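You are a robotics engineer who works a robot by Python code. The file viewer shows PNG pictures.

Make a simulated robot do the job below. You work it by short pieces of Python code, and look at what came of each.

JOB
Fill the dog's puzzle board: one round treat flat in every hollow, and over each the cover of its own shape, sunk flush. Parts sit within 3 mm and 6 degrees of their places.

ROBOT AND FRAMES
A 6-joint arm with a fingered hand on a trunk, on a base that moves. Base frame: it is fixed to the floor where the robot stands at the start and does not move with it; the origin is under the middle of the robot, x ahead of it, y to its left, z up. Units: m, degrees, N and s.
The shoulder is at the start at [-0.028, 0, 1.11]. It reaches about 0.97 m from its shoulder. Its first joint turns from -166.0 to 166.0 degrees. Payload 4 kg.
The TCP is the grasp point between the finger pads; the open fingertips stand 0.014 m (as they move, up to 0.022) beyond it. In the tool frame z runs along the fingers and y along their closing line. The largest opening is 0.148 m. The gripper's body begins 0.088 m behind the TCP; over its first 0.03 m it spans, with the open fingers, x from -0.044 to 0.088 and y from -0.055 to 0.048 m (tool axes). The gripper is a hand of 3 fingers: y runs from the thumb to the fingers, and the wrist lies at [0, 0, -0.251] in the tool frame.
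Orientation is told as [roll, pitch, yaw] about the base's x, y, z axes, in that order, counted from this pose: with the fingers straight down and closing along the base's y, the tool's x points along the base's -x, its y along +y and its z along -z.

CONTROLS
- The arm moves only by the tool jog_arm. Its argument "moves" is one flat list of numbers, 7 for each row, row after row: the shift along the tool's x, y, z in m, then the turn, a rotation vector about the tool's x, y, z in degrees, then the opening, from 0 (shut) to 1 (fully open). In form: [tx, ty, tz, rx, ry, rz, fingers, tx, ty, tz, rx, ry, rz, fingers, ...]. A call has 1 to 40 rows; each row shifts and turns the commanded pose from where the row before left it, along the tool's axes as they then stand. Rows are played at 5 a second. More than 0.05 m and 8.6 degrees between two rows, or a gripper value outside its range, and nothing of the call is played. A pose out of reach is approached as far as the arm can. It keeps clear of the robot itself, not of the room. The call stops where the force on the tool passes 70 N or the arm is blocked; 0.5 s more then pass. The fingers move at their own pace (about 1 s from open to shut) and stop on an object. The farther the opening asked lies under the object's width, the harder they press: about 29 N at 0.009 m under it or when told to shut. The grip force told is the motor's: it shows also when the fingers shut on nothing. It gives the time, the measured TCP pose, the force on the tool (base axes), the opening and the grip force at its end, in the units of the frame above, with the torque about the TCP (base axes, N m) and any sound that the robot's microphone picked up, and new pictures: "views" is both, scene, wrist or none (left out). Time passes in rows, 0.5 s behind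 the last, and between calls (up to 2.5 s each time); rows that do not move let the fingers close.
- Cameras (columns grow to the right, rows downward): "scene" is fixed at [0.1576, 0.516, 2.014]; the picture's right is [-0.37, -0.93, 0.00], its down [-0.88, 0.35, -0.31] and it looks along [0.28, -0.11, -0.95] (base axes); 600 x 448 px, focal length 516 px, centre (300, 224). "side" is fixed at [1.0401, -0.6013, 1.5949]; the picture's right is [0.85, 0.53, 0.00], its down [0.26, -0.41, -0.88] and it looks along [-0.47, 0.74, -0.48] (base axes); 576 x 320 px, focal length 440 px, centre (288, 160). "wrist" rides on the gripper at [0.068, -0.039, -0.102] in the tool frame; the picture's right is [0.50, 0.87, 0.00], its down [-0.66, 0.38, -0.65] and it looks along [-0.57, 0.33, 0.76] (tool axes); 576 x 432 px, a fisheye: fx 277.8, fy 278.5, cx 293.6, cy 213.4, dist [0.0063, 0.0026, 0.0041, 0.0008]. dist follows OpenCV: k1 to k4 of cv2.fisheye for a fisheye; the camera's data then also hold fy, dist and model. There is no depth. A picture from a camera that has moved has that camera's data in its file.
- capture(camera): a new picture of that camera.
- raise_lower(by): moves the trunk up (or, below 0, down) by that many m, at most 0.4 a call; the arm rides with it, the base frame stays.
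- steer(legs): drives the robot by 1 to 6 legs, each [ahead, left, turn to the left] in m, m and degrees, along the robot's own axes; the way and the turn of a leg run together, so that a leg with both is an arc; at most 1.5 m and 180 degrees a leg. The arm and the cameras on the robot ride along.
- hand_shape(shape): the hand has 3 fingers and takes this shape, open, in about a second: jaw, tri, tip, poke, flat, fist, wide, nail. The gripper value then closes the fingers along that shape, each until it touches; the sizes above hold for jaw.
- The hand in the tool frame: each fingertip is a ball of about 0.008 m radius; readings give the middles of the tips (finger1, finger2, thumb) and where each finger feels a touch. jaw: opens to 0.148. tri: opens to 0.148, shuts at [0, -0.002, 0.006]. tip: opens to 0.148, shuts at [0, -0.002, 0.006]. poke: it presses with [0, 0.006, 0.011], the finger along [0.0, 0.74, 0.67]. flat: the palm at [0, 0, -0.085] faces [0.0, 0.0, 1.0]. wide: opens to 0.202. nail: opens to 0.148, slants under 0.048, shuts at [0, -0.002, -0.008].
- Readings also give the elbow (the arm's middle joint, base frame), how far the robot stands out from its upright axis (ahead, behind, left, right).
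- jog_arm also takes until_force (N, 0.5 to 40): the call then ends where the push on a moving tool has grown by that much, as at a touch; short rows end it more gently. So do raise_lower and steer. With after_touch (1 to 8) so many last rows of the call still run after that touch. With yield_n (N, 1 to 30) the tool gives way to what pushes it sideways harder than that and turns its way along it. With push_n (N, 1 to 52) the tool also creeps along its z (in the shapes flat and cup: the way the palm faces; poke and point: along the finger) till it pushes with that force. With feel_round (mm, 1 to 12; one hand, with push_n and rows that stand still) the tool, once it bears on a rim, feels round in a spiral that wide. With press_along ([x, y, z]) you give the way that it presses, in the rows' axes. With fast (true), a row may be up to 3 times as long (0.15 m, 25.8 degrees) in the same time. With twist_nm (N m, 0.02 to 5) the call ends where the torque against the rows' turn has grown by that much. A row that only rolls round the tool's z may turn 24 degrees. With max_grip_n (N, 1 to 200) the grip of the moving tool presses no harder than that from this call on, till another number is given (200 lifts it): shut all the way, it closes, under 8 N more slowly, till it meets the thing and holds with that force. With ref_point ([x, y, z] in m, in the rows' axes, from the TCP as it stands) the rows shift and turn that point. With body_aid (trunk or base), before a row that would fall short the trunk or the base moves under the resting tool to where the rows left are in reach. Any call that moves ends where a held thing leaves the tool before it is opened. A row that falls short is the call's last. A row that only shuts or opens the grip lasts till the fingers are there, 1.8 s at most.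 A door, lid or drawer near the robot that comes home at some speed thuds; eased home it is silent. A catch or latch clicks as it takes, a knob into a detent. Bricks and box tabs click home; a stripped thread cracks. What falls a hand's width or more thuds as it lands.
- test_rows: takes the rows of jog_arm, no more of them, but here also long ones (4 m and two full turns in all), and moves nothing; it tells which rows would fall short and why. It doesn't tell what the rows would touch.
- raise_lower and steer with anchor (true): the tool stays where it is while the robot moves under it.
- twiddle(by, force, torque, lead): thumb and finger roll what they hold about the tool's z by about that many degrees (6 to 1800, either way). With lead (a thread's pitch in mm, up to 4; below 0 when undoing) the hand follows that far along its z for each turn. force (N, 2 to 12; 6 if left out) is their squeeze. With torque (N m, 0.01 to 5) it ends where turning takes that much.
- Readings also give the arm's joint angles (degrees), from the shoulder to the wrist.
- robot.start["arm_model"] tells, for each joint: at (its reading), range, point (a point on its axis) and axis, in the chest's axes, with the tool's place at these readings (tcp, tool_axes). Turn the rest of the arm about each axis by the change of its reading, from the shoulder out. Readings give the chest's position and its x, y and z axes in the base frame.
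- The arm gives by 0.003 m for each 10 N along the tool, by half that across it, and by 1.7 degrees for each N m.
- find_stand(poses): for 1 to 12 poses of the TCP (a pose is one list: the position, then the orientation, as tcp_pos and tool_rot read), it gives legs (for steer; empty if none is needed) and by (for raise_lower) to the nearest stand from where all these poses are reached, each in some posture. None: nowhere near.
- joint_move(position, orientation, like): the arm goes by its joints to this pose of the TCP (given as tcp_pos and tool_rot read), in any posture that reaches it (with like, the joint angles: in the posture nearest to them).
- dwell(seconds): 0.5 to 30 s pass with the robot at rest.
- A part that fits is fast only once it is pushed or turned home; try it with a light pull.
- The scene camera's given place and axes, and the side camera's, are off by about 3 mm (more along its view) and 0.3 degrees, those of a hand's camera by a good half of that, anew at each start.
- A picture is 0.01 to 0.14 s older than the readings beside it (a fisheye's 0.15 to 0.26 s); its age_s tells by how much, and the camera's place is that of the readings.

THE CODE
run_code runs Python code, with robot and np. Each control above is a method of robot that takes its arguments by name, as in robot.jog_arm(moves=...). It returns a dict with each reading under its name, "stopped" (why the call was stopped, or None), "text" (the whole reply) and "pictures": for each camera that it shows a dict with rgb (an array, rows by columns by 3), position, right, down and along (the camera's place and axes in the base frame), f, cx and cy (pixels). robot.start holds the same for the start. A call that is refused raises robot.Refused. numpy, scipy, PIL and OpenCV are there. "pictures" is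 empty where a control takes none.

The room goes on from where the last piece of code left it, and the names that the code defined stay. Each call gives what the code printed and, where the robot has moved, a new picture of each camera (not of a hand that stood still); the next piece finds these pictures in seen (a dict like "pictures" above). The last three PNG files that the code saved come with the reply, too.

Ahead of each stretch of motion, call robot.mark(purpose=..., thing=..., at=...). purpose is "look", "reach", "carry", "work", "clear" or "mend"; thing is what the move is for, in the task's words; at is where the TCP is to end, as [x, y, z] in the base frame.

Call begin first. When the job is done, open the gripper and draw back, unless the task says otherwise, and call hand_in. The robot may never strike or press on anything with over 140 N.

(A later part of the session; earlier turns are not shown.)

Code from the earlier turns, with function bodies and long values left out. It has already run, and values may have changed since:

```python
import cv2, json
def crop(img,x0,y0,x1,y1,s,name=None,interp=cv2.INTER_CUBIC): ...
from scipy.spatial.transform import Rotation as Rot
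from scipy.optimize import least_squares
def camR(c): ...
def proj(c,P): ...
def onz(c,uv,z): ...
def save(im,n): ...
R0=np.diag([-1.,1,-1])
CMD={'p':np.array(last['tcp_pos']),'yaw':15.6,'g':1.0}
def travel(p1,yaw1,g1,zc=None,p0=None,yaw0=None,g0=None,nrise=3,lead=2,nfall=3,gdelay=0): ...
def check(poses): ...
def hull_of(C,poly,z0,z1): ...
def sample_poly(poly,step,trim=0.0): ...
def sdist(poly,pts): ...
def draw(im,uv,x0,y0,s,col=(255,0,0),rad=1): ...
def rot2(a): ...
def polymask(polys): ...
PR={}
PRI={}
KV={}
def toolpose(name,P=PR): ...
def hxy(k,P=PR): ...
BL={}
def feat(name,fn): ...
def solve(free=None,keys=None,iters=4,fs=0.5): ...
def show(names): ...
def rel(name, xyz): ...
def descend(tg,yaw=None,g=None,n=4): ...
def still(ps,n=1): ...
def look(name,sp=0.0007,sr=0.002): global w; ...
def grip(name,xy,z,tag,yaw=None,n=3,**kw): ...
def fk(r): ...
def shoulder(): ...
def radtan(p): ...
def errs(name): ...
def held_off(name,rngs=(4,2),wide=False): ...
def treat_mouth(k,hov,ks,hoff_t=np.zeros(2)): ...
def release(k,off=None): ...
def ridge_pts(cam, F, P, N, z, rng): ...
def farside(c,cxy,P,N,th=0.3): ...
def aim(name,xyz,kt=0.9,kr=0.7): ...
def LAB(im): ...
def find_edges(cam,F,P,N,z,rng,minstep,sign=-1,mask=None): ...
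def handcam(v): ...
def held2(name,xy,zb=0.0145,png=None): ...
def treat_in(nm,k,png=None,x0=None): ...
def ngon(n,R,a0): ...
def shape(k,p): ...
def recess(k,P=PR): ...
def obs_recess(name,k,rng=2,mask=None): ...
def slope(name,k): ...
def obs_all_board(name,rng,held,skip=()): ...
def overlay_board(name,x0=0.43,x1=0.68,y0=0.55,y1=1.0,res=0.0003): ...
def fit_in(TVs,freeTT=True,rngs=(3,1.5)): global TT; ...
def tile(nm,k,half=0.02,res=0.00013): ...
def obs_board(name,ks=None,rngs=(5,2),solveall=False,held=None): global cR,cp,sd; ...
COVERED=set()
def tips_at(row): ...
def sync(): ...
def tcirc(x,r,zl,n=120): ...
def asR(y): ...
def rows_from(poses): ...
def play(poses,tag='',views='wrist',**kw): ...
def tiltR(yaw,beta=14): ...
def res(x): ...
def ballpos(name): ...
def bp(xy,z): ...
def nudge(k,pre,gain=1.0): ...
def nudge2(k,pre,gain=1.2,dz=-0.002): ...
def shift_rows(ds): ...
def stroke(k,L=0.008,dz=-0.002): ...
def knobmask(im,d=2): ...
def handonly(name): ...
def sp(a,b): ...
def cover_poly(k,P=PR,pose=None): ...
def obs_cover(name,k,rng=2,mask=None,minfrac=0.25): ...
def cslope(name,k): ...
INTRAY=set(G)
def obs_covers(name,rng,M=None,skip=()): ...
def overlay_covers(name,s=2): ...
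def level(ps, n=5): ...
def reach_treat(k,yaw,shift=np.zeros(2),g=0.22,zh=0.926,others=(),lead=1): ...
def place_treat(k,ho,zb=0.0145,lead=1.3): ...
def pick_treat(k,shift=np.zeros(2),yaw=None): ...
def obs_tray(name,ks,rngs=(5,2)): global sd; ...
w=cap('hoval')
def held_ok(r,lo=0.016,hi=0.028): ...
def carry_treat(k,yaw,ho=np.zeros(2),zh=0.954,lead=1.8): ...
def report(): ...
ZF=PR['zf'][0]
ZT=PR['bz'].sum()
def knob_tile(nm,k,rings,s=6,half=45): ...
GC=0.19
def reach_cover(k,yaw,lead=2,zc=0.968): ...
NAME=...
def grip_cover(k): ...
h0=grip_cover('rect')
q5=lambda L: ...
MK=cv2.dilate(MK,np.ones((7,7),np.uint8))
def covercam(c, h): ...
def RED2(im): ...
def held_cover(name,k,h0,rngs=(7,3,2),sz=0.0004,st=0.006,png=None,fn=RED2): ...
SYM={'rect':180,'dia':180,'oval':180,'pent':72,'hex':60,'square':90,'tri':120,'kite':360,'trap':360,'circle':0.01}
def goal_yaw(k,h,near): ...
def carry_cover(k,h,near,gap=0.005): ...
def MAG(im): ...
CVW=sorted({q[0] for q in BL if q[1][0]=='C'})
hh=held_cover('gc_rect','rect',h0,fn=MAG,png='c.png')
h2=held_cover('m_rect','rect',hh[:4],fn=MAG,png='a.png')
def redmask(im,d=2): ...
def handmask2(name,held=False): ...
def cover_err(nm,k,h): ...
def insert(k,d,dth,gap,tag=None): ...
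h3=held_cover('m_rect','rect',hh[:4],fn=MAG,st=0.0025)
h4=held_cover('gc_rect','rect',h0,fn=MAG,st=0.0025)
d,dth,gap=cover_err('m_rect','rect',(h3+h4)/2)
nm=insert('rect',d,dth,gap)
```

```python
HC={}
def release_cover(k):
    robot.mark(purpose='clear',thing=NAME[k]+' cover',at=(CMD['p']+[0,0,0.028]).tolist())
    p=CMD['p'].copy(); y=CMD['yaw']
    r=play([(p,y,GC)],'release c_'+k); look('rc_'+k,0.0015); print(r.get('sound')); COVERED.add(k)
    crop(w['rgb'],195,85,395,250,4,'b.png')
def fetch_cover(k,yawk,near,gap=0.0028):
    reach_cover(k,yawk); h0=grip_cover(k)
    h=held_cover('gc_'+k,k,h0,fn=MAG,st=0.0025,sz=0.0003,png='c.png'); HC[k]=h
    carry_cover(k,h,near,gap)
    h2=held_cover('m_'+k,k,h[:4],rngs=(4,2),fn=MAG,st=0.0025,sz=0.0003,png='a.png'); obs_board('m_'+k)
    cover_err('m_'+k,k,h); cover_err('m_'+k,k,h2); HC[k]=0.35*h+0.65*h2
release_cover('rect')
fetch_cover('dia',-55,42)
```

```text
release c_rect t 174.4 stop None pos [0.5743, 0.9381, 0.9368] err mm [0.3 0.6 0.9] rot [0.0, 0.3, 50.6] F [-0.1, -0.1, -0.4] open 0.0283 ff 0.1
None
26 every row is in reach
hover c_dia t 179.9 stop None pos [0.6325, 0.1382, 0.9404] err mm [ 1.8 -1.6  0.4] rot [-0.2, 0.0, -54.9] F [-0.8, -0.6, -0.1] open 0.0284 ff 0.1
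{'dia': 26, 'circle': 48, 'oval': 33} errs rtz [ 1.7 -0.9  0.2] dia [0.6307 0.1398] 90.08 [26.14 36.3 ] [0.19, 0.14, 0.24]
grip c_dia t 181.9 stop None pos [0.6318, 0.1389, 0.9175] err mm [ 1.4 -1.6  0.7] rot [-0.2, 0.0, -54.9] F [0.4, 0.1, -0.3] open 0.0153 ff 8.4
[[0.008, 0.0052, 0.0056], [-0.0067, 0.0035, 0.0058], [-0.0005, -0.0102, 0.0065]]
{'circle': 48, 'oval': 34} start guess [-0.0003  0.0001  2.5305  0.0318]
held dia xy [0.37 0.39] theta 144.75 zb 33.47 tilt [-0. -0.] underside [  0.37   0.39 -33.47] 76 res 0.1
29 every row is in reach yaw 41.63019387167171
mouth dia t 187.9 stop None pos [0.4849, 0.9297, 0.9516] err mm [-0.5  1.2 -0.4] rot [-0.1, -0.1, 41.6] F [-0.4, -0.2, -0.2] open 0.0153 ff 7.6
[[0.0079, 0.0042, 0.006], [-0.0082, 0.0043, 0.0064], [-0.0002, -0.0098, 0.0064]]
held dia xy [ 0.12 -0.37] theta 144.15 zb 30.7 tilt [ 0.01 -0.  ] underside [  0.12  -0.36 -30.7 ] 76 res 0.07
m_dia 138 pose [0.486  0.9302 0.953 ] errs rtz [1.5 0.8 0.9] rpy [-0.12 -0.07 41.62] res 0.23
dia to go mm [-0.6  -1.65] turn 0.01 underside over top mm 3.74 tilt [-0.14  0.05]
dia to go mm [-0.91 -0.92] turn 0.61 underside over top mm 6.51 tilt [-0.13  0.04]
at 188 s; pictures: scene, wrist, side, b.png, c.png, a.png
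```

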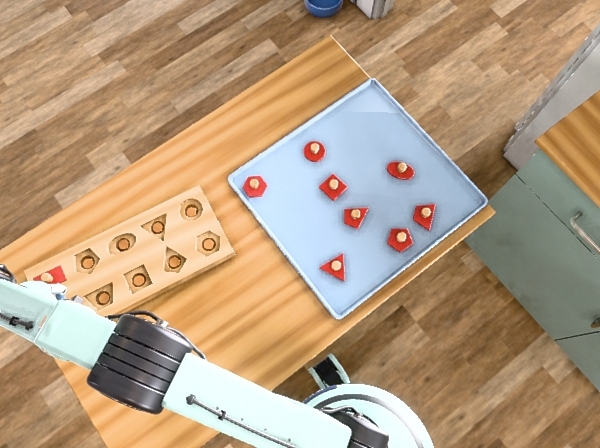

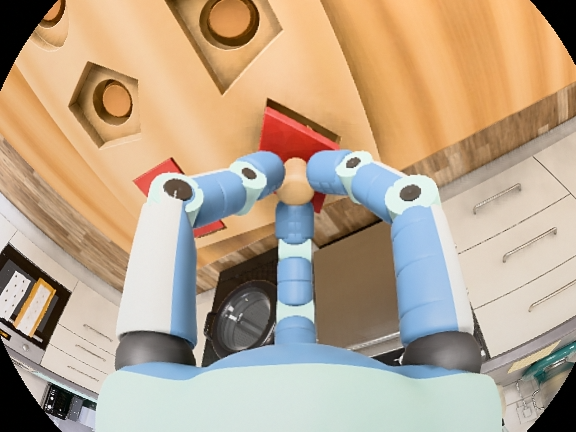

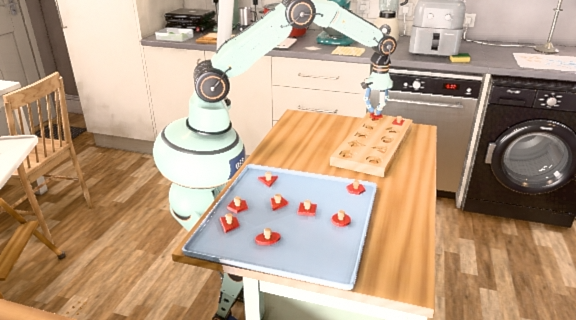

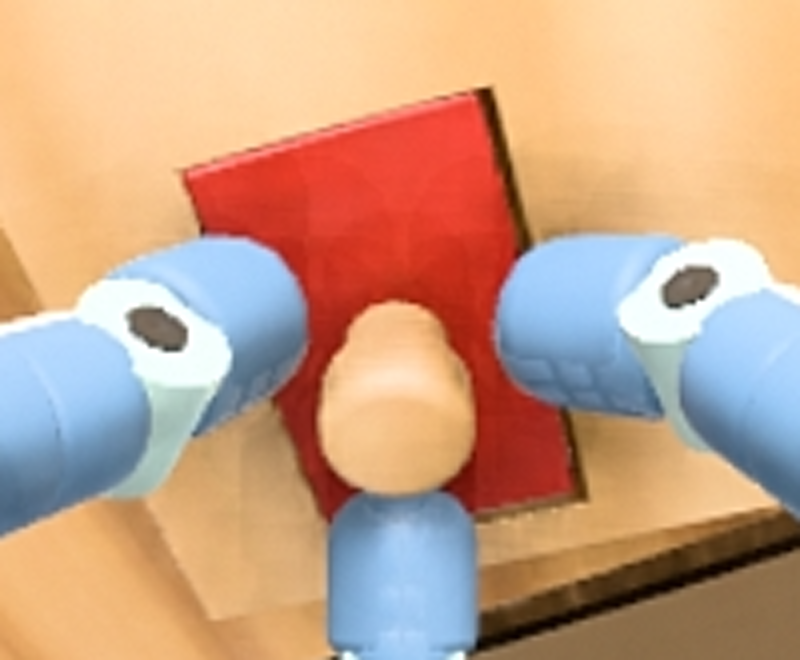

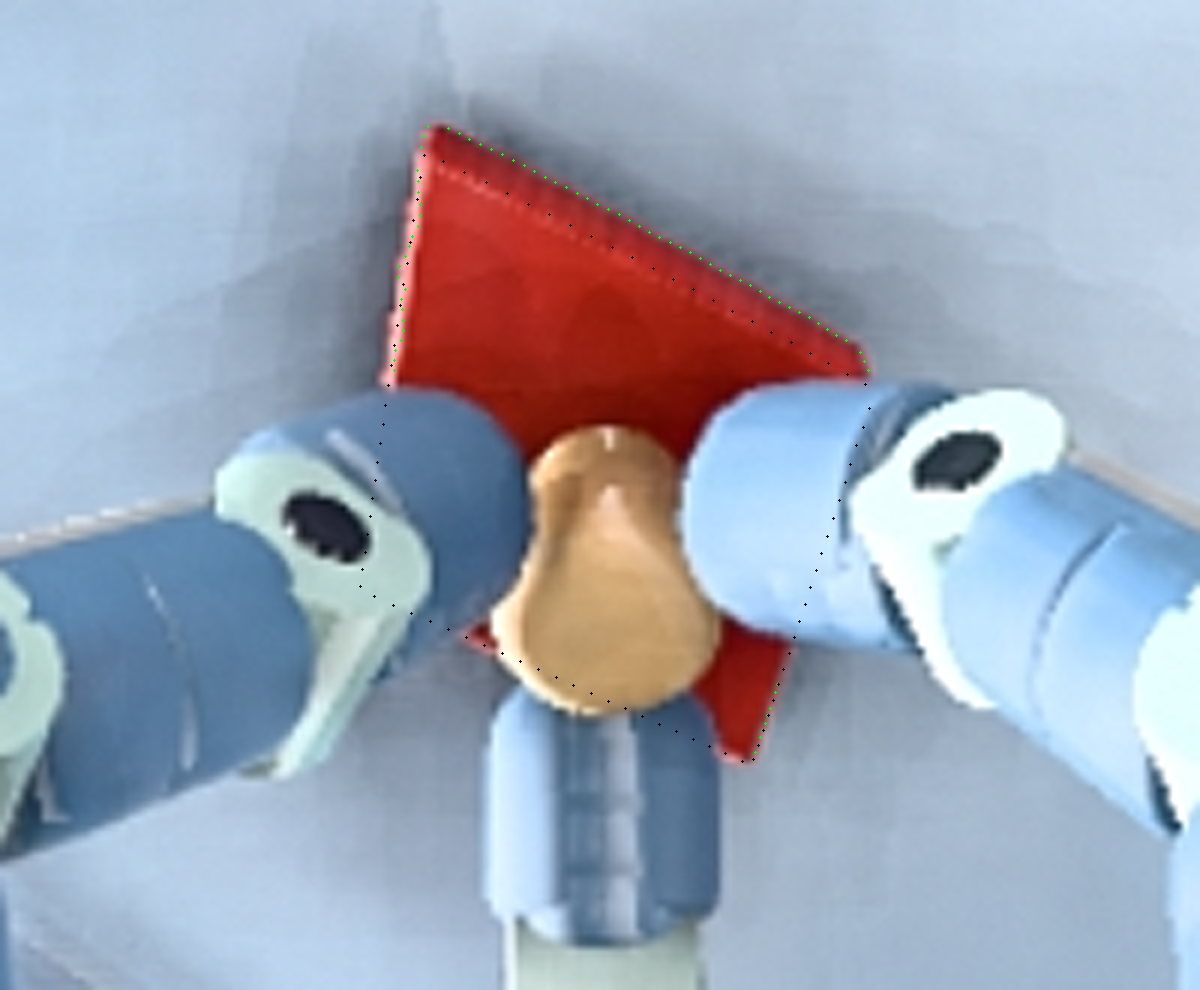

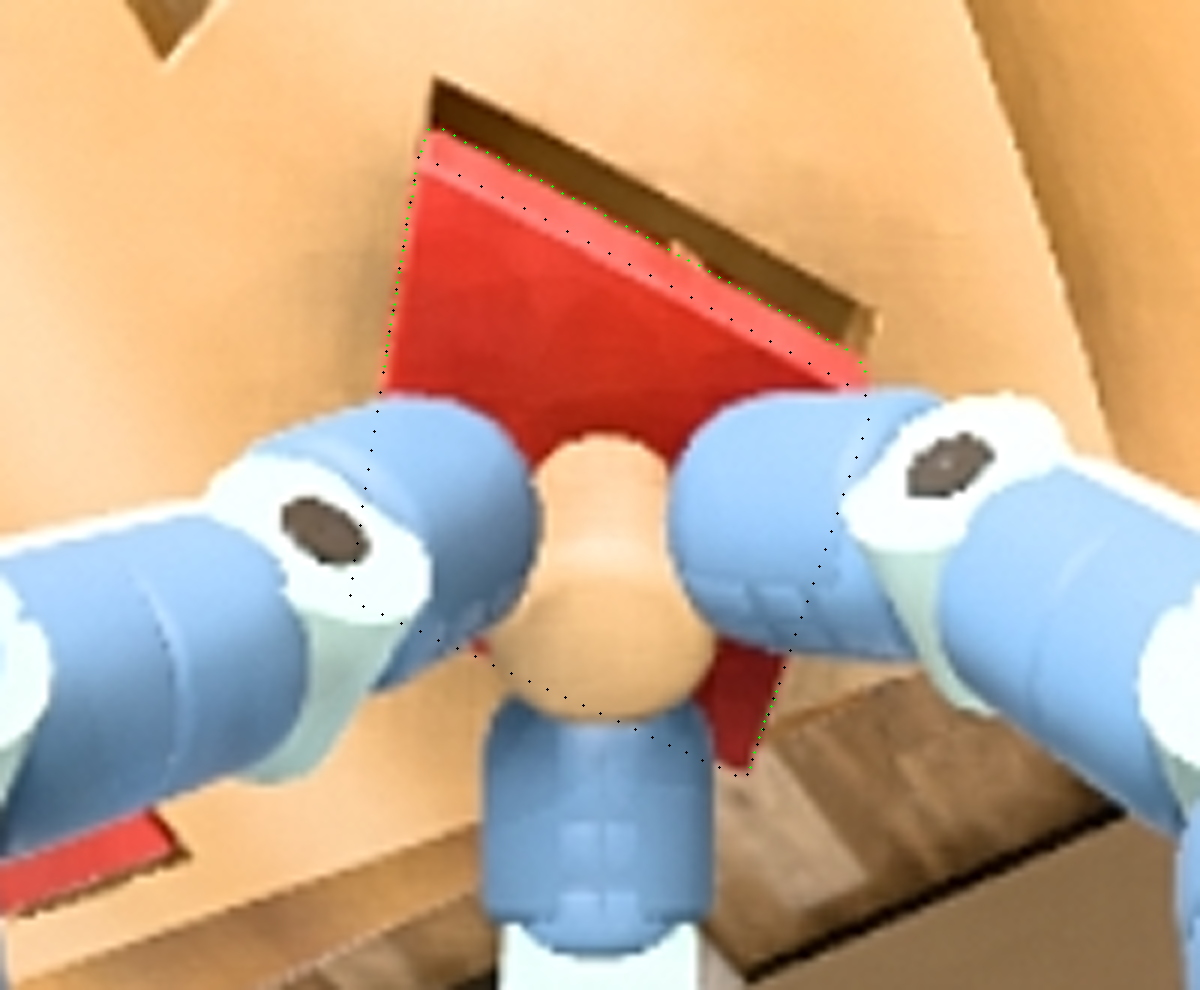

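```python
def held_cover(name,k,h0,rngs=(7,3,2),png=None):
    c=handcam(KV[name]); x=np.array(h0[:3],float); zb=h0[3]; poly=shape(k,PR['cs_'+k]); ct=PR['ct'][0]; F=feat(name,MAG); H=lambda x:np.r_[x[:2],x[2] if k!='circle' else h0[2],zb,0,0]
    for rng in rngs:
        c2=covercam(c,H(x))[0]; Pp,N=sample_poly(hull_of(c2['position'],poly,0,ct),0.001,0.001); e,sc=find_edges(c2,F,Pp,N,ct,rng,8,mask=MK)
        def res(x):
            c2=covercam(c,H(x))[0]; return sdist(hull_of(c2['position'],poly,0,ct),onz(c2,e,ct)[:,:2])*sc-PR['bias3'][0]
        s=least_squares(res,x,loss='cauchy',f_scale=0.7,x_scale=[1e-3,1e-3,.03]); x=s.x
    h=H(x); print('held',k,'xy',np.round(h[:2]*1000,2),'theta',round(np.degrees(h[2]),2),'zb',round(zb*1000,2),len(e),'res',round(float(np.median(np.abs(s.fun))),2))
    if png:
        im=crop(KV[name]['rgb'],195,85,395,250,5); draw(im,e,195,85,5,(0,255,0)); c2=covercam(c,h)[0]; Pp=sample_poly(poly,0.002)[0]; draw(im,proj(c2,np.c_[Pp,np.full(len(Pp),ct)]),195,85,5,(0,0,0)); save(im,png)
    return h
def zgrip(k): nm='gc_'+k; return 0.6*toolpose(nm)[0][2]+0.4*KV[nm]['tcp'][2]-ZF
h=HC['dia'].copy(); h[3]=zgrip('dia'); held_cover('gc_dia','dia',h); HC['dia']=h=held_cover('m_dia','dia',h)
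def seat(k):
    h=HC[k]; d,dth,gap=cover_err('m_'+k,k,h); a,b_=radtan(CMD['p']); e=errs('m_'+k)
    d=d+(0.25*e[1]*b_+0.15*e[0]*a)[:2]
    nm=insert(k,d,dth if k!='circle' else 0,gap); h2=held_cover(nm,k,h,rngs=(3,2),png='a.png') if False else h
    d,dth,gap=cover_err(nm,k,h); crop(w['rgb'],195,85,395,250,5,'a.png'); return gap
seat('dia')
```

```text
held dia xy [-0.2  -0.12] theta 144.34 zb 31.59 77 res 0.18
held dia xy [ 0.38 -0.19] theta 144.41 zb 31.59 76 res 0.12
dia to go mm [-0.99 -1.23] turn 0.35 underside over top mm 5.62 tilt [-0.13  0.05]
insert dia t 190.4 stop stopped in row 10: the force on the tool changed by as much as was asked; the commanded pose now lies on the row's line, as far along as the tool got pos [0.4846, 0.9288, 0.9375] err mm [0.1 1.2 2.8] rot [0.0, -0.1, 42.1] F [0.0, -0.5, 1.6] open 0.0153 ff 7.9
commanded [0.484  0.9277 0.9381] [ 0.0095 -0.0043 42.0639]
i_dia 125 pose [0.485  0.9286 0.9387] errs rtz [1.3 0.  0.6] rpy [-0.02 -0.05 42.02] res 0.2
[[0.0081, 0.0036, 0.0062], [-0.0076, 0.0046, 0.0065], [-0.0002, -0.0088, 0.0059]] [0.03, -0.03, 0.0] None
dia to go mm [0.07 0.33] turn -0.06 underside over top mm -8.66 tilt [-0.05 -0.02]
at 190 s; pictures: scene, wrist, side, a.png
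```

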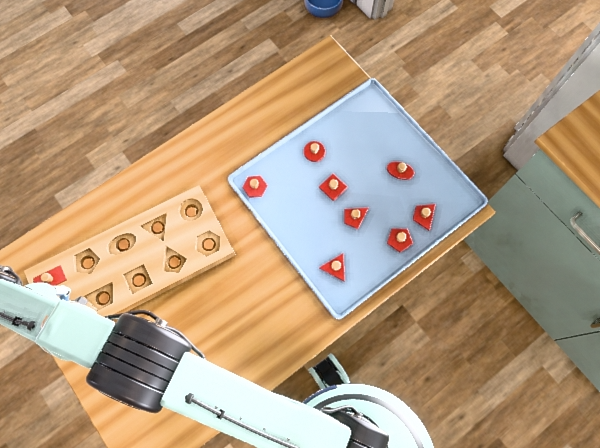

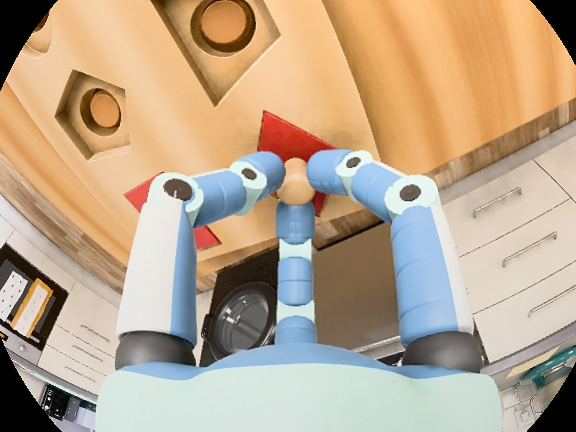

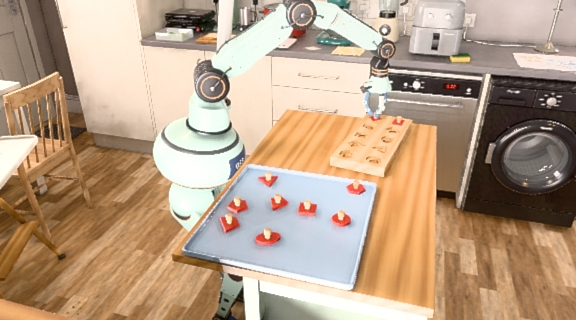

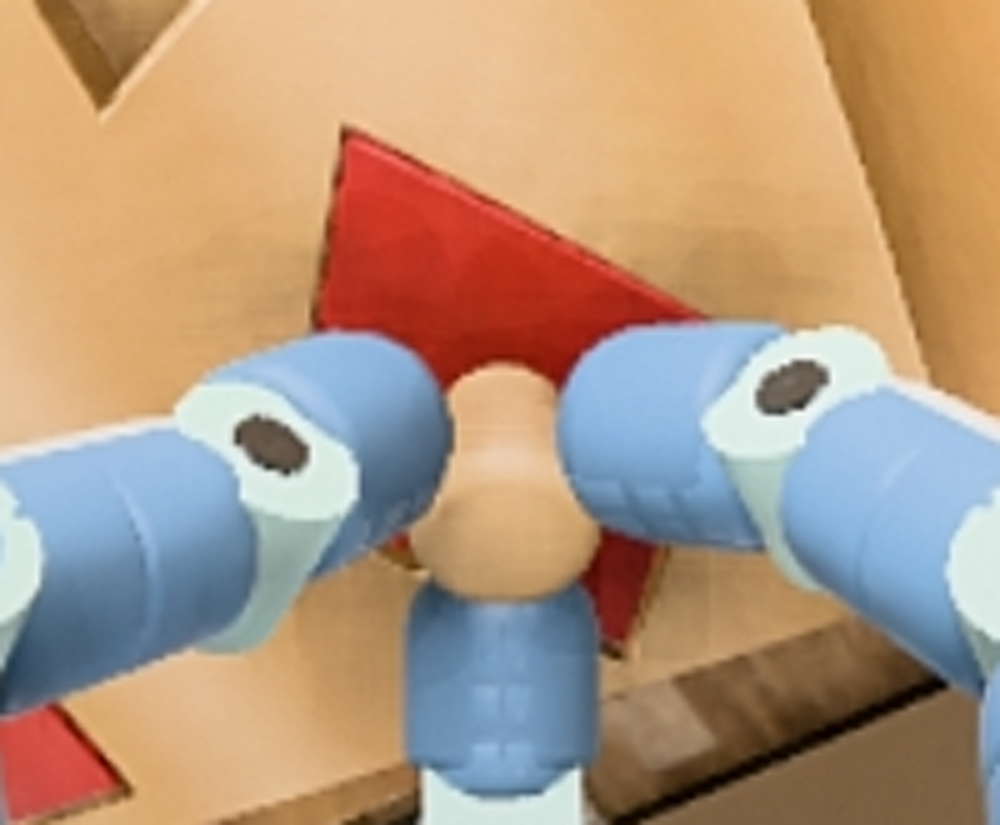

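```python
def fetch_cover(k,yawk,near,gap=0.004):
    reach_cover(k,yawk); h0=grip_cover(k); h0[3]=zgrip(k)
    h=held_cover('gc_'+k,k,h0,png='c.png')
    carry_cover(k,h,near,gap)
    HC[k]=held_cover('m_'+k,k,h,rngs=(4,2),png='c.png'); obs_board('m_'+k); return cover_err('m_'+k,k,HC[k])
release_cover('dia')
fetch_cover('pent',10,42)
save(overlay_board('m_pent',0.44,0.66,0.70,0.98,0.00025),'a.png')
```

```text
release c_dia t 191.3 stop None pos [0.4843, 0.9259, 0.9375] err mm [ 0.3 -1.8 -0.6] rot [0.0, -0.1, 42.1] F [0.2, 0.1, -0.2] open 0.0297 ff 0.1
None
24 every row is in reach
hover c_pent t 196.2 stop None pos [0.3774, 0.1915, 0.9387] err mm [ 0.9 -0.3 -1.3] rot [0.1, 0.2, 10.0] F [-1.1, 0.1, -0.8] open 0.0296 ff 0.0
{'pent': 26, 'kite': 34, 'square': 40, 'circle': 31, 'oval': 22, 'trap': 54} errs rtz [-0.7  1.8  1.9] pent [0.3765 0.1918] -23.53 [30.29] [0.14, 0.16, 0.1, 0.2, 0.2, 0.57]
grip c_pent t 198.2 stop None pos [0.3787, 0.1915, 0.9179] err mm [2.4 0.4 1.1] rot [0.0, 0.2, 10.0] F [0.0, -1.0, -0.5] open 0.0167 ff 8.2
[[0.006, 0.0035, 0.0068], [-0.0087, 0.0038, 0.0054], [-0.0022, -0.0104, 0.0051]]
{'kite': 36, 'square': 27, 'oval': 25, 'trap': 47} start guess [ 0.0005  0.0001 -0.5855  0.0318]
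held pent xy [ 1.   -0.63] theta -33.67 zb 31.79 78 res 0.12
26 every row is in reach yaw 40.05159659607361
mouth pent t 203.5 stop None pos [0.5833, 0.8559, 0.9529] err mm [0.2 0.5 1.3] rot [0.0, 0.1, 40.1] F [-0.2, 0.6, -0.2] open 0.0167 ff 8.3
[[0.007, 0.0034, 0.0059], [-0.0077, 0.0043, 0.006], [-0.0011, -0.0102, 0.0054]]
held pent xy [ 1.34 -0.72] theta -34.35 zb 31.79 77 res 0.1
m_pent 131 pose [0.5826 0.855  0.9515] errs rtz [-0.7 -0.1 -0.1] rpy [ 0.02  0.07 40.12] res 0.12
pent to go mm [0.28 0.32] turn 0.61 underside over top mm 3.95 tilt [0.07 0.03]
at 204 s; pictures: scene, wrist, side, b.png, c.png, a.png
```

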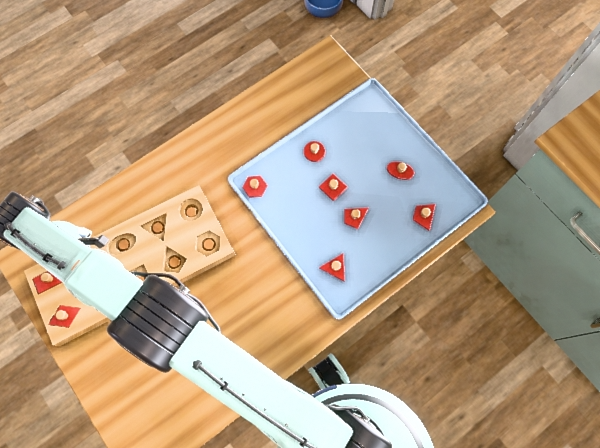

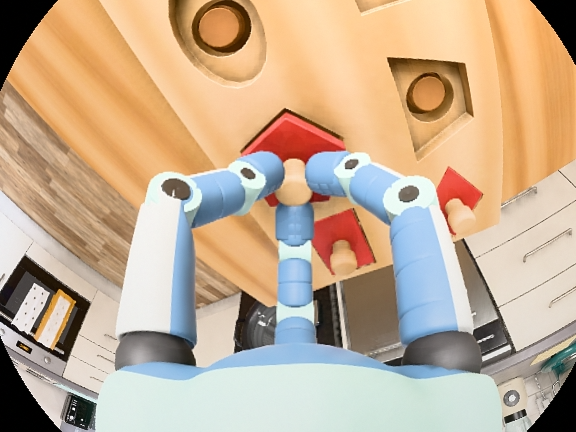

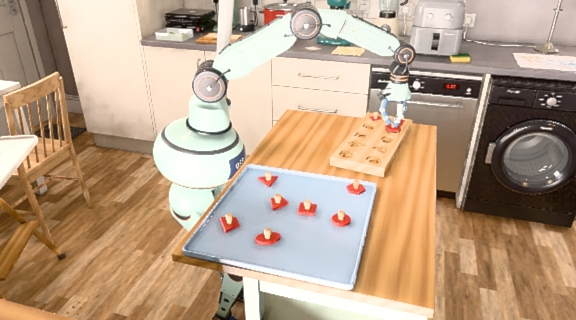

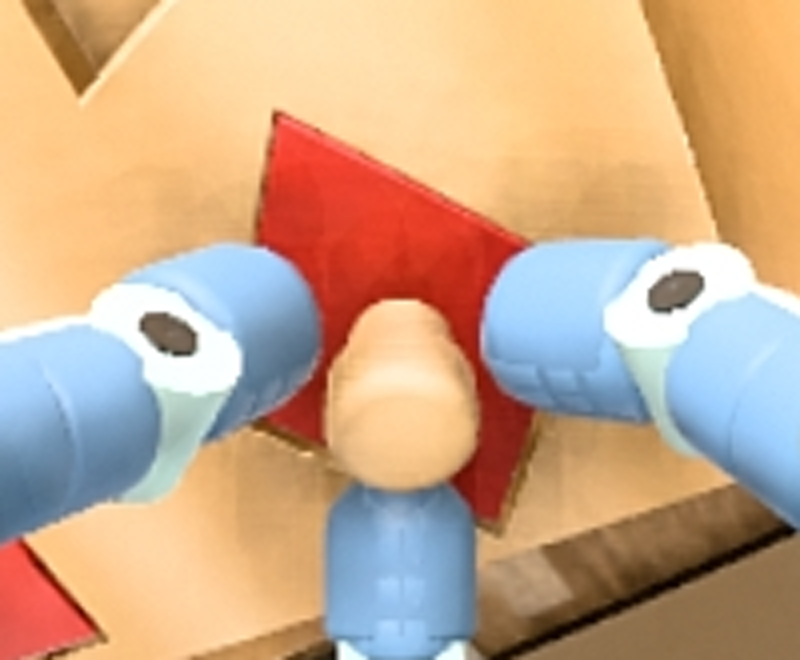

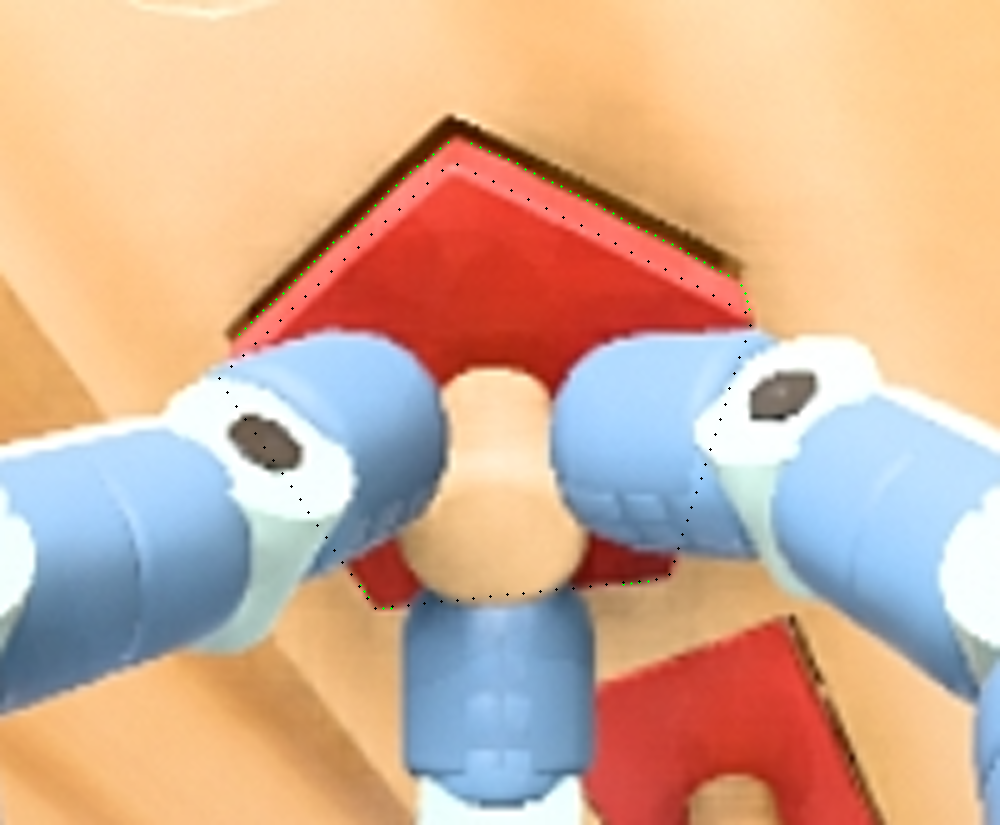

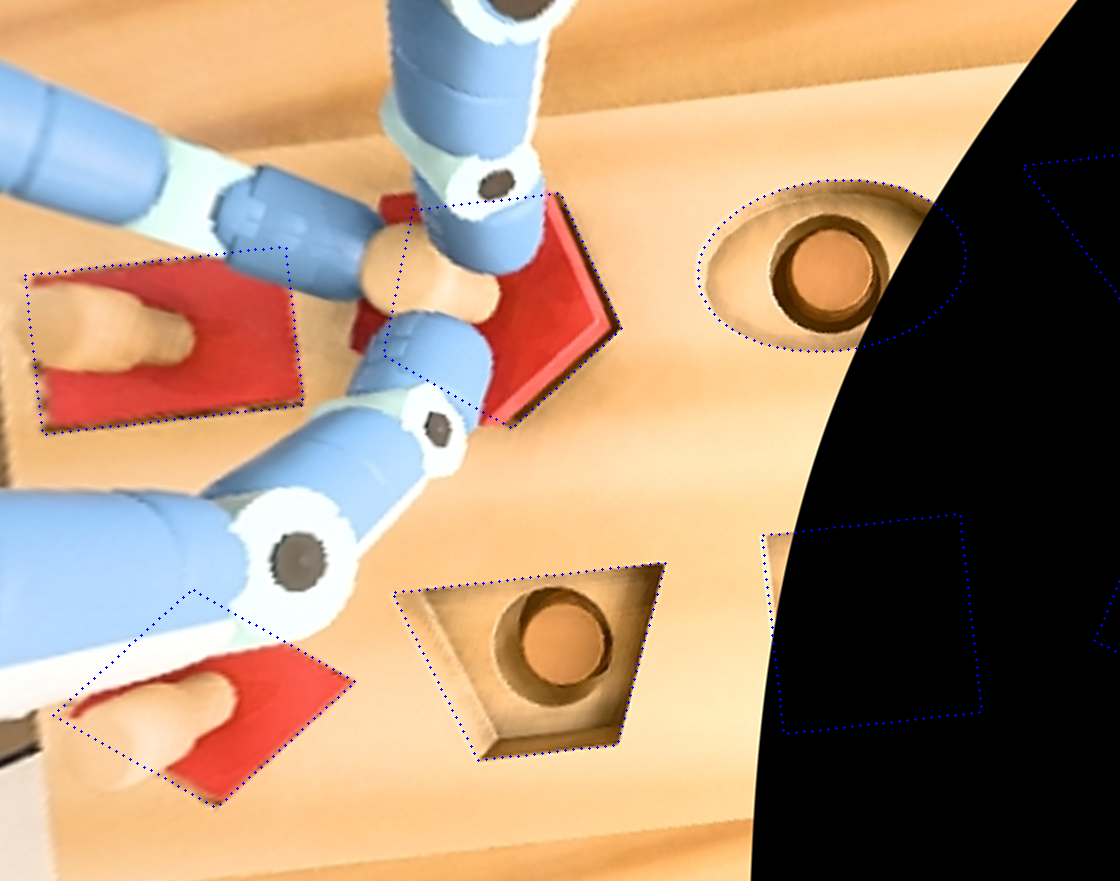

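```python
import inspect
seat('pent')
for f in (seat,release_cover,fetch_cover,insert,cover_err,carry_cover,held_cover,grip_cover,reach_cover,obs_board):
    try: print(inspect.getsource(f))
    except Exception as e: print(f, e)
```

```text
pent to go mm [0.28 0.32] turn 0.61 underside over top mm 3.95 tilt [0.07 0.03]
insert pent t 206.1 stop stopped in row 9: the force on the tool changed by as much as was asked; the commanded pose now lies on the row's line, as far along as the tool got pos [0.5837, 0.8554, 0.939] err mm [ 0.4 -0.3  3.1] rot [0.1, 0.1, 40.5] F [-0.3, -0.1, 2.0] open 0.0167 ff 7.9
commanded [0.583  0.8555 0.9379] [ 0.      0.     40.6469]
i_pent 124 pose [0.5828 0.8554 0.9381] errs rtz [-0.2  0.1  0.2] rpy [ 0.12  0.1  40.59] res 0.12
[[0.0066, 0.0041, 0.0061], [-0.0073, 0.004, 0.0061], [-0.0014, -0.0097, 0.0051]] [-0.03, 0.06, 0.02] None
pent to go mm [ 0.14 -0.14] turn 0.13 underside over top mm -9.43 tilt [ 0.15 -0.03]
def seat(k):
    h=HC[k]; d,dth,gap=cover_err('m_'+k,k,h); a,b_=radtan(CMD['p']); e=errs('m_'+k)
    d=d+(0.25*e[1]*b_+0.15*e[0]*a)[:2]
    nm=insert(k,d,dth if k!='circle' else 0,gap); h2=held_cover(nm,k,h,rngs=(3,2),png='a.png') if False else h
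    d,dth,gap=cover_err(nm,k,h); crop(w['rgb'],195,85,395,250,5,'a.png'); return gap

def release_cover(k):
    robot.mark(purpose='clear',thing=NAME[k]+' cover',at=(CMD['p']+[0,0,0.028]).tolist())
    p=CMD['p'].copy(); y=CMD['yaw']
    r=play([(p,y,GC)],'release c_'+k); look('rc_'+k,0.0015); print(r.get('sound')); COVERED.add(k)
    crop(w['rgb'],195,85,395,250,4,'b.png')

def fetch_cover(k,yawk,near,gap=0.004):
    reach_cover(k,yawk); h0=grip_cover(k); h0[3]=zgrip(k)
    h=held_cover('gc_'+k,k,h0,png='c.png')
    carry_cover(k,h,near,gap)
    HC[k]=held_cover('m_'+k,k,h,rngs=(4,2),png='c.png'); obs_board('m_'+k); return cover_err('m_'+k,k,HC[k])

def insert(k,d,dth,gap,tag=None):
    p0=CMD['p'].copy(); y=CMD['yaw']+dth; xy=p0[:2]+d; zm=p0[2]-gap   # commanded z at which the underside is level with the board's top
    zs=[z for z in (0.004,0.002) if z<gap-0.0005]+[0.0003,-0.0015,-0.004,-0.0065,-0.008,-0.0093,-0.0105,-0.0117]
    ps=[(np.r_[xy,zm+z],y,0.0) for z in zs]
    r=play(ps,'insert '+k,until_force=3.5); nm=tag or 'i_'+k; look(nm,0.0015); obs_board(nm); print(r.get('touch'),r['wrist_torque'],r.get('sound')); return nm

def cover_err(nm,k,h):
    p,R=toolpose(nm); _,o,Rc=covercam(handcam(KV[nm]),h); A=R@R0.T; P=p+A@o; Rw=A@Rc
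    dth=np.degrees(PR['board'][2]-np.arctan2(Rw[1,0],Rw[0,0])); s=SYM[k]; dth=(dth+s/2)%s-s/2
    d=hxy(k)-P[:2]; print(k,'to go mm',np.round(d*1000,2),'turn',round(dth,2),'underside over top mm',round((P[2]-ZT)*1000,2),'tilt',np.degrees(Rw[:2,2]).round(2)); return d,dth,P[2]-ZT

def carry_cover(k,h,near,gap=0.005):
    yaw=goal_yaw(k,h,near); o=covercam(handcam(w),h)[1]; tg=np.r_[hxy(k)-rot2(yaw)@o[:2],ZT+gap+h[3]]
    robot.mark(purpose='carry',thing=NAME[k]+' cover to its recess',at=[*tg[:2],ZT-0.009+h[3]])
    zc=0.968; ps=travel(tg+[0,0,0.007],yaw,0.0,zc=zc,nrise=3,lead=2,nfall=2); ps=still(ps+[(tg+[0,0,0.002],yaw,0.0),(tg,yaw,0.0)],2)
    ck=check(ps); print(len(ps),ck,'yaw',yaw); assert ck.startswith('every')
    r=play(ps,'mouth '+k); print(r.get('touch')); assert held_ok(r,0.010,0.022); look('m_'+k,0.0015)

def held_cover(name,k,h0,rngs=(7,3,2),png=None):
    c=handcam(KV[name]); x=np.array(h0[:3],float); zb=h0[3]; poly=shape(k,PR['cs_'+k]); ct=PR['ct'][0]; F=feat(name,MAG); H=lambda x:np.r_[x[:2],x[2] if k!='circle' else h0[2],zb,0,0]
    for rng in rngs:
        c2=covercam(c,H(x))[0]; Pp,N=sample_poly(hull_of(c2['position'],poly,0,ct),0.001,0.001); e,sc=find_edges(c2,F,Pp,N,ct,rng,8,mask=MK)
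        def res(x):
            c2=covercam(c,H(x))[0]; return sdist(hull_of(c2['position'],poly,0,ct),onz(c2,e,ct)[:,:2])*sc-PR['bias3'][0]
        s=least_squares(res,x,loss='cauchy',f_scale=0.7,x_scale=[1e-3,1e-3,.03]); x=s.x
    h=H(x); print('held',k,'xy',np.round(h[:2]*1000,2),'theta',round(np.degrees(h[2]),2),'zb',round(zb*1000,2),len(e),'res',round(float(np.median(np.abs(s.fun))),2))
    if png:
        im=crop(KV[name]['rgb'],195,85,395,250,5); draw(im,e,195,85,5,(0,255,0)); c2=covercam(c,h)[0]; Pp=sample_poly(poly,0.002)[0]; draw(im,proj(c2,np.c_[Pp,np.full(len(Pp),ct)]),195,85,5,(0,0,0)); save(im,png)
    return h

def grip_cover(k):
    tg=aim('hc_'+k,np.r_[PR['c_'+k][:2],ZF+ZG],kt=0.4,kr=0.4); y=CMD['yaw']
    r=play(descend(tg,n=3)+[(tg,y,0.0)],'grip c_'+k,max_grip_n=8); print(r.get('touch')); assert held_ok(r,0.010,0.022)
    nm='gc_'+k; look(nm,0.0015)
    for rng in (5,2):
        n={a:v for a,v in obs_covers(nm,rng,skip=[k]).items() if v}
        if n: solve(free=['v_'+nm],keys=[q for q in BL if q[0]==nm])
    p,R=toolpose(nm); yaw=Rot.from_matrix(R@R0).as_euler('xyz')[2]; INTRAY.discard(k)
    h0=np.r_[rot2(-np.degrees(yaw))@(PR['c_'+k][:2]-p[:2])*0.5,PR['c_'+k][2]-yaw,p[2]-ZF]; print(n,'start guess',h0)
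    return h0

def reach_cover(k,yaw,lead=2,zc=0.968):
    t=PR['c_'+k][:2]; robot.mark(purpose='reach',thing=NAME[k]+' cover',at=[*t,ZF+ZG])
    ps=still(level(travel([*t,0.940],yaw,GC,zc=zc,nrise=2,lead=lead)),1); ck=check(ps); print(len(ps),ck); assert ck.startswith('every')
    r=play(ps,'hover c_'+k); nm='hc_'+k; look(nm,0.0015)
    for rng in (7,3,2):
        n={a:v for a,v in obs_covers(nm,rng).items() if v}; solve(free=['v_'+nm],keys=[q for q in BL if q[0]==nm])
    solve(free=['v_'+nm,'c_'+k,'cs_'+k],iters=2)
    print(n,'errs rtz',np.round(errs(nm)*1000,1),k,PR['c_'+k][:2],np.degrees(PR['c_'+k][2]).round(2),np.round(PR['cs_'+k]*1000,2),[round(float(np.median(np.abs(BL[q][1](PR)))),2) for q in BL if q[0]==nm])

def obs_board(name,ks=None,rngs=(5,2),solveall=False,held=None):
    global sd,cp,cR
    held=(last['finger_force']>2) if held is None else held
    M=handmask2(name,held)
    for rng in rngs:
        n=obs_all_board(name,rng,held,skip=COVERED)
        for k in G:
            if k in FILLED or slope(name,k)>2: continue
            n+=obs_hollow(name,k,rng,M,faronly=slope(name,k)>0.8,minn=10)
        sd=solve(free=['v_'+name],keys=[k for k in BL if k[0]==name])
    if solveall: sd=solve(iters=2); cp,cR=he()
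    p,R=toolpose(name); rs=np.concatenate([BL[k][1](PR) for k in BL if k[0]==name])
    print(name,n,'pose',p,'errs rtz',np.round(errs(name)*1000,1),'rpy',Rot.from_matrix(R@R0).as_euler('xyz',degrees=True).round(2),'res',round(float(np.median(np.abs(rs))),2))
at 206 s; pictures: scene, wrist, side, a.png
```

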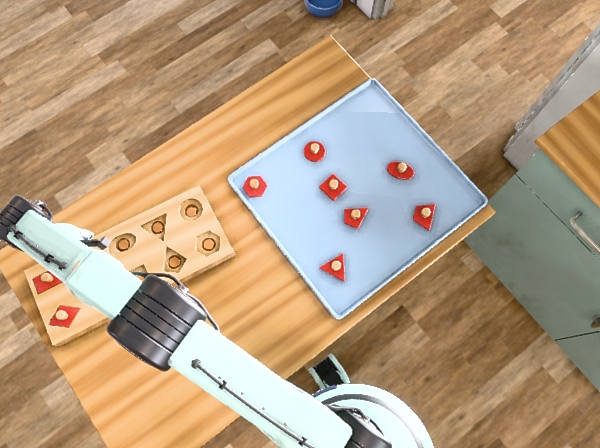

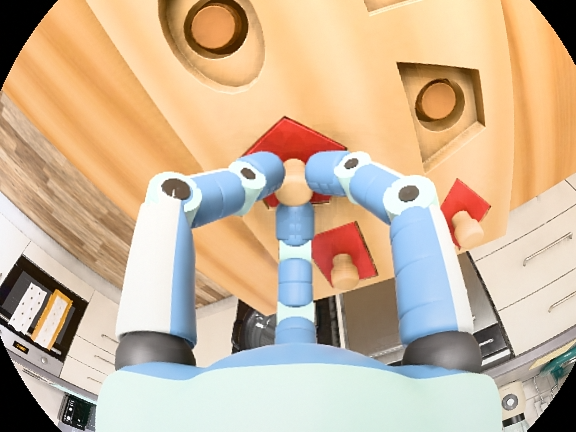

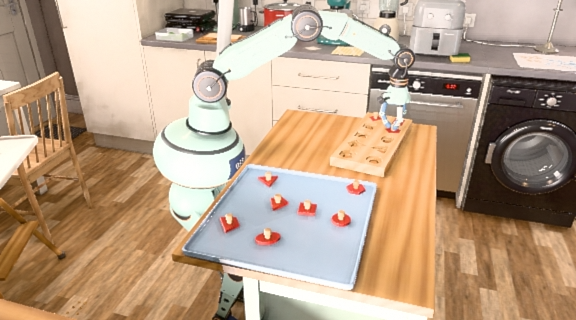

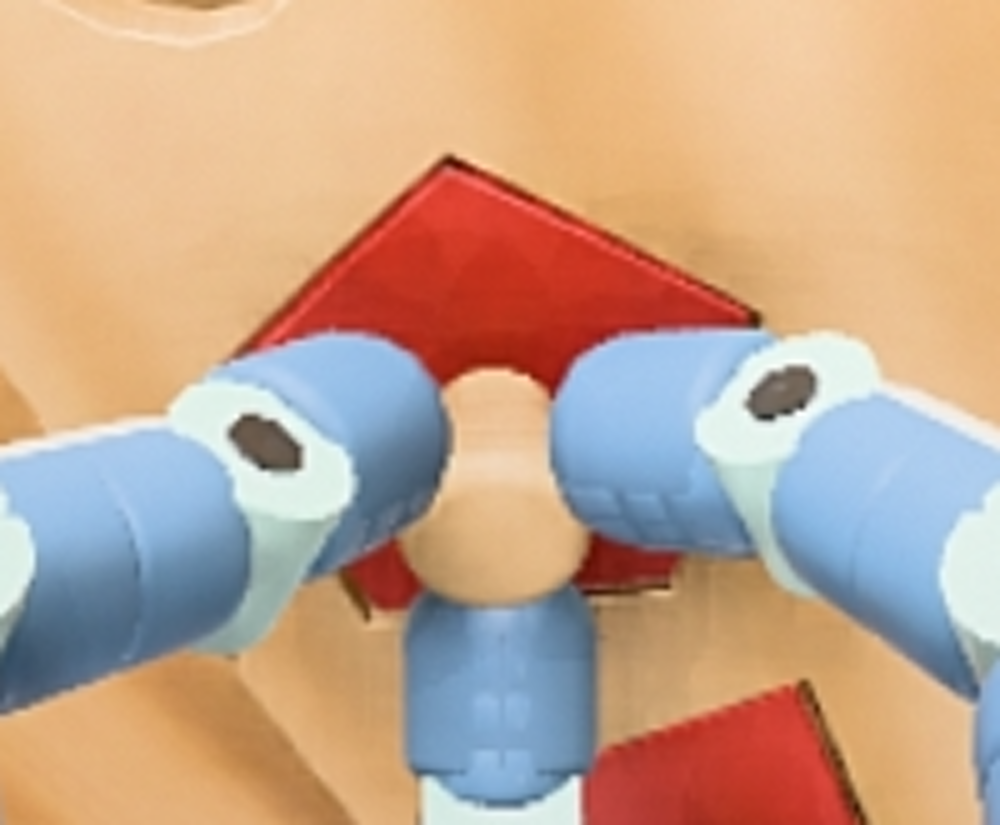

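```python
release_cover('pent'); fetch_cover('trap',-75,59)
```

```text
release c_pent t 207.2 stop None pos [0.5837, 0.8554, 0.9387] err mm [ 0.7 -0.1  0.8] rot [0.1, 0.1, 40.5] F [0.0, -0.6, 0.1] open 0.0277 ff 0.1
None
25 every row is in reach
hover c_trap t 212.4 stop None pos [0.4093, 0.1159, 0.9397] err mm [ 1.2 -0.4 -0.3] rot [-0.4, 0.0, -74.9] F [-0.5, 0.2, 0.8] open 0.0276 ff 0.0
{'kite': 46, 'square': 46, 'circle': 36, 'oval': 25, 'trap': 28} errs rtz [-0.1  2.2  0.6] trap [0.4083 0.1164] 232.17 [20.07 32.7  21.76 17.05] [0.14, 0.08, 0.23, 0.35, 0.18]
grip c_trap t 214.5 stop None pos [0.4073, 0.1167, 0.9159] err mm [-0.4  0.9 -0.9] rot [-0.3, 0.0, -74.8] F [-0.1, -0.2, 0.2] open 0.0141 ff 8.3
[[0.0082, 0.0049, 0.0054], [-0.0082, 0.0042, 0.0057], [0.0003, -0.0084, 0.0063]]
{'kite': 40, 'square': 33, 'oval': 26} start guess [0.0005 0.0001 5.3568 0.0301]
held trap xy [0.29 1.49] theta 307.5 zb 29.93 83 res 0.09
27 every row is in reach yaw 58.8768740550297
mouth trap t 220.0 stop None pos [0.4965, 0.8443, 0.9503] err mm [ 0.6 -0.3  0.6] rot [0.1, -0.1, 58.8] F [-0.1, 0.1, -0.1] open 0.0141 ff 8.1
[[0.0074, 0.0049, 0.0067], [-0.0078, 0.0048, 0.0065], [-0.0013, -0.0084, 0.0063]]
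held trap xy [0.45 1.49] theta 308.65 zb 29.93 84 res 0.09
m_trap 107 pose [0.4969 0.8444 0.9498] errs rtz [ 0.7 -0.8  0.1] rpy [ 0.03 -0.1  58.79] res 0.14
trap to go mm [-1.09  0.02] turn -1.06 underside over top mm 4.13 tilt [-0.03 -0.1 ]
at 220 s; pictures: scene, wrist, side, b.png, c.png
```

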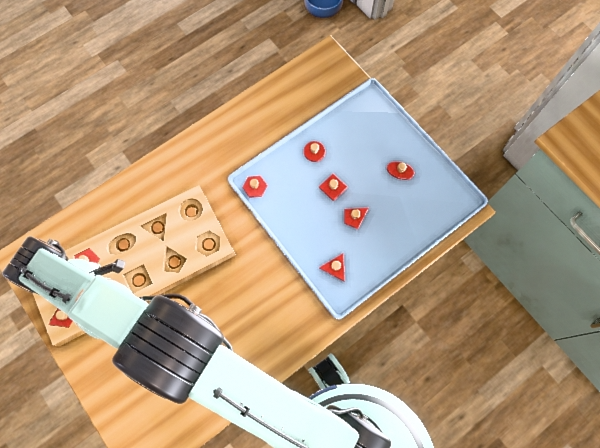

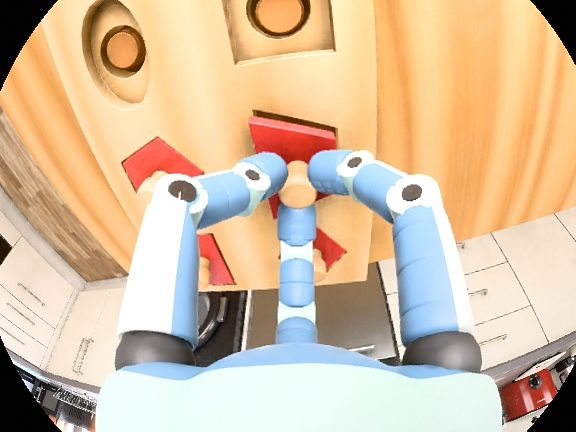

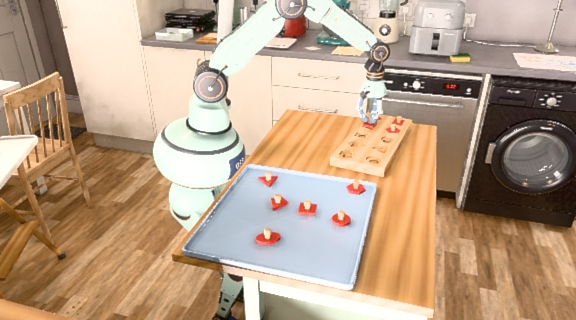

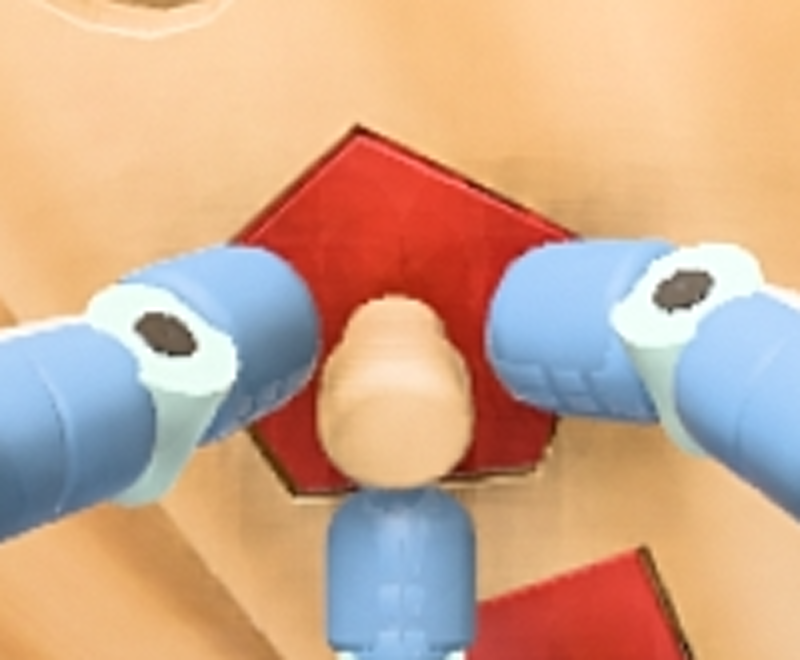

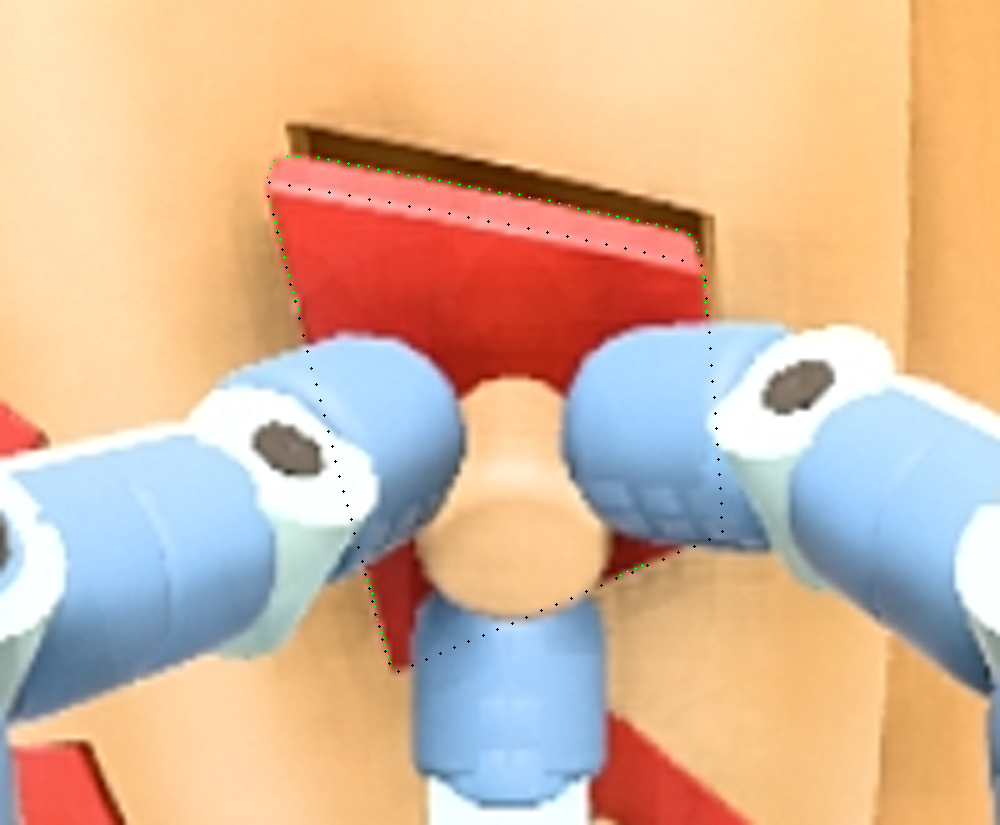

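```python
gap=seat('trap')
```

```text
trap to go mm [-1.09  0.02] turn -1.06 underside over top mm 4.13 tilt [-0.03 -0.1 ]
insert trap t 222.4 stop stopped in row 9: the force on the tool changed by as much as was asked; the commanded pose now lies on the row's line, as far along as the tool got pos [0.4946, 0.8441, 0.9371] err mm [-0.4 -0.4  3.2] rot [-0.1, -0.2, 57.8] F [0.7, 0.0, 1.7] open 0.0148 ff 7.5
commanded [0.495  0.8447 0.9371] [ 0.      0.     57.7652]
i_trap 92 pose [0.4956 0.8448 0.9365] errs rtz [ 0.6 -0.2 -0.6] rpy [-0.03 -0.17 57.85] res 0.11
[[0.007, 0.0041, 0.0047], [-0.0093, 0.0051, 0.0055], [-0.0008, -0.0074, 0.0066]] [-0.04, -0.02, 0.02] None
trap to go mm [ 0.12 -0.49] turn -0.12 underside over top mm -9.2 tilt [-0.12 -0.13]
at 222 s; pictures: scene, wrist, side, a.png
```

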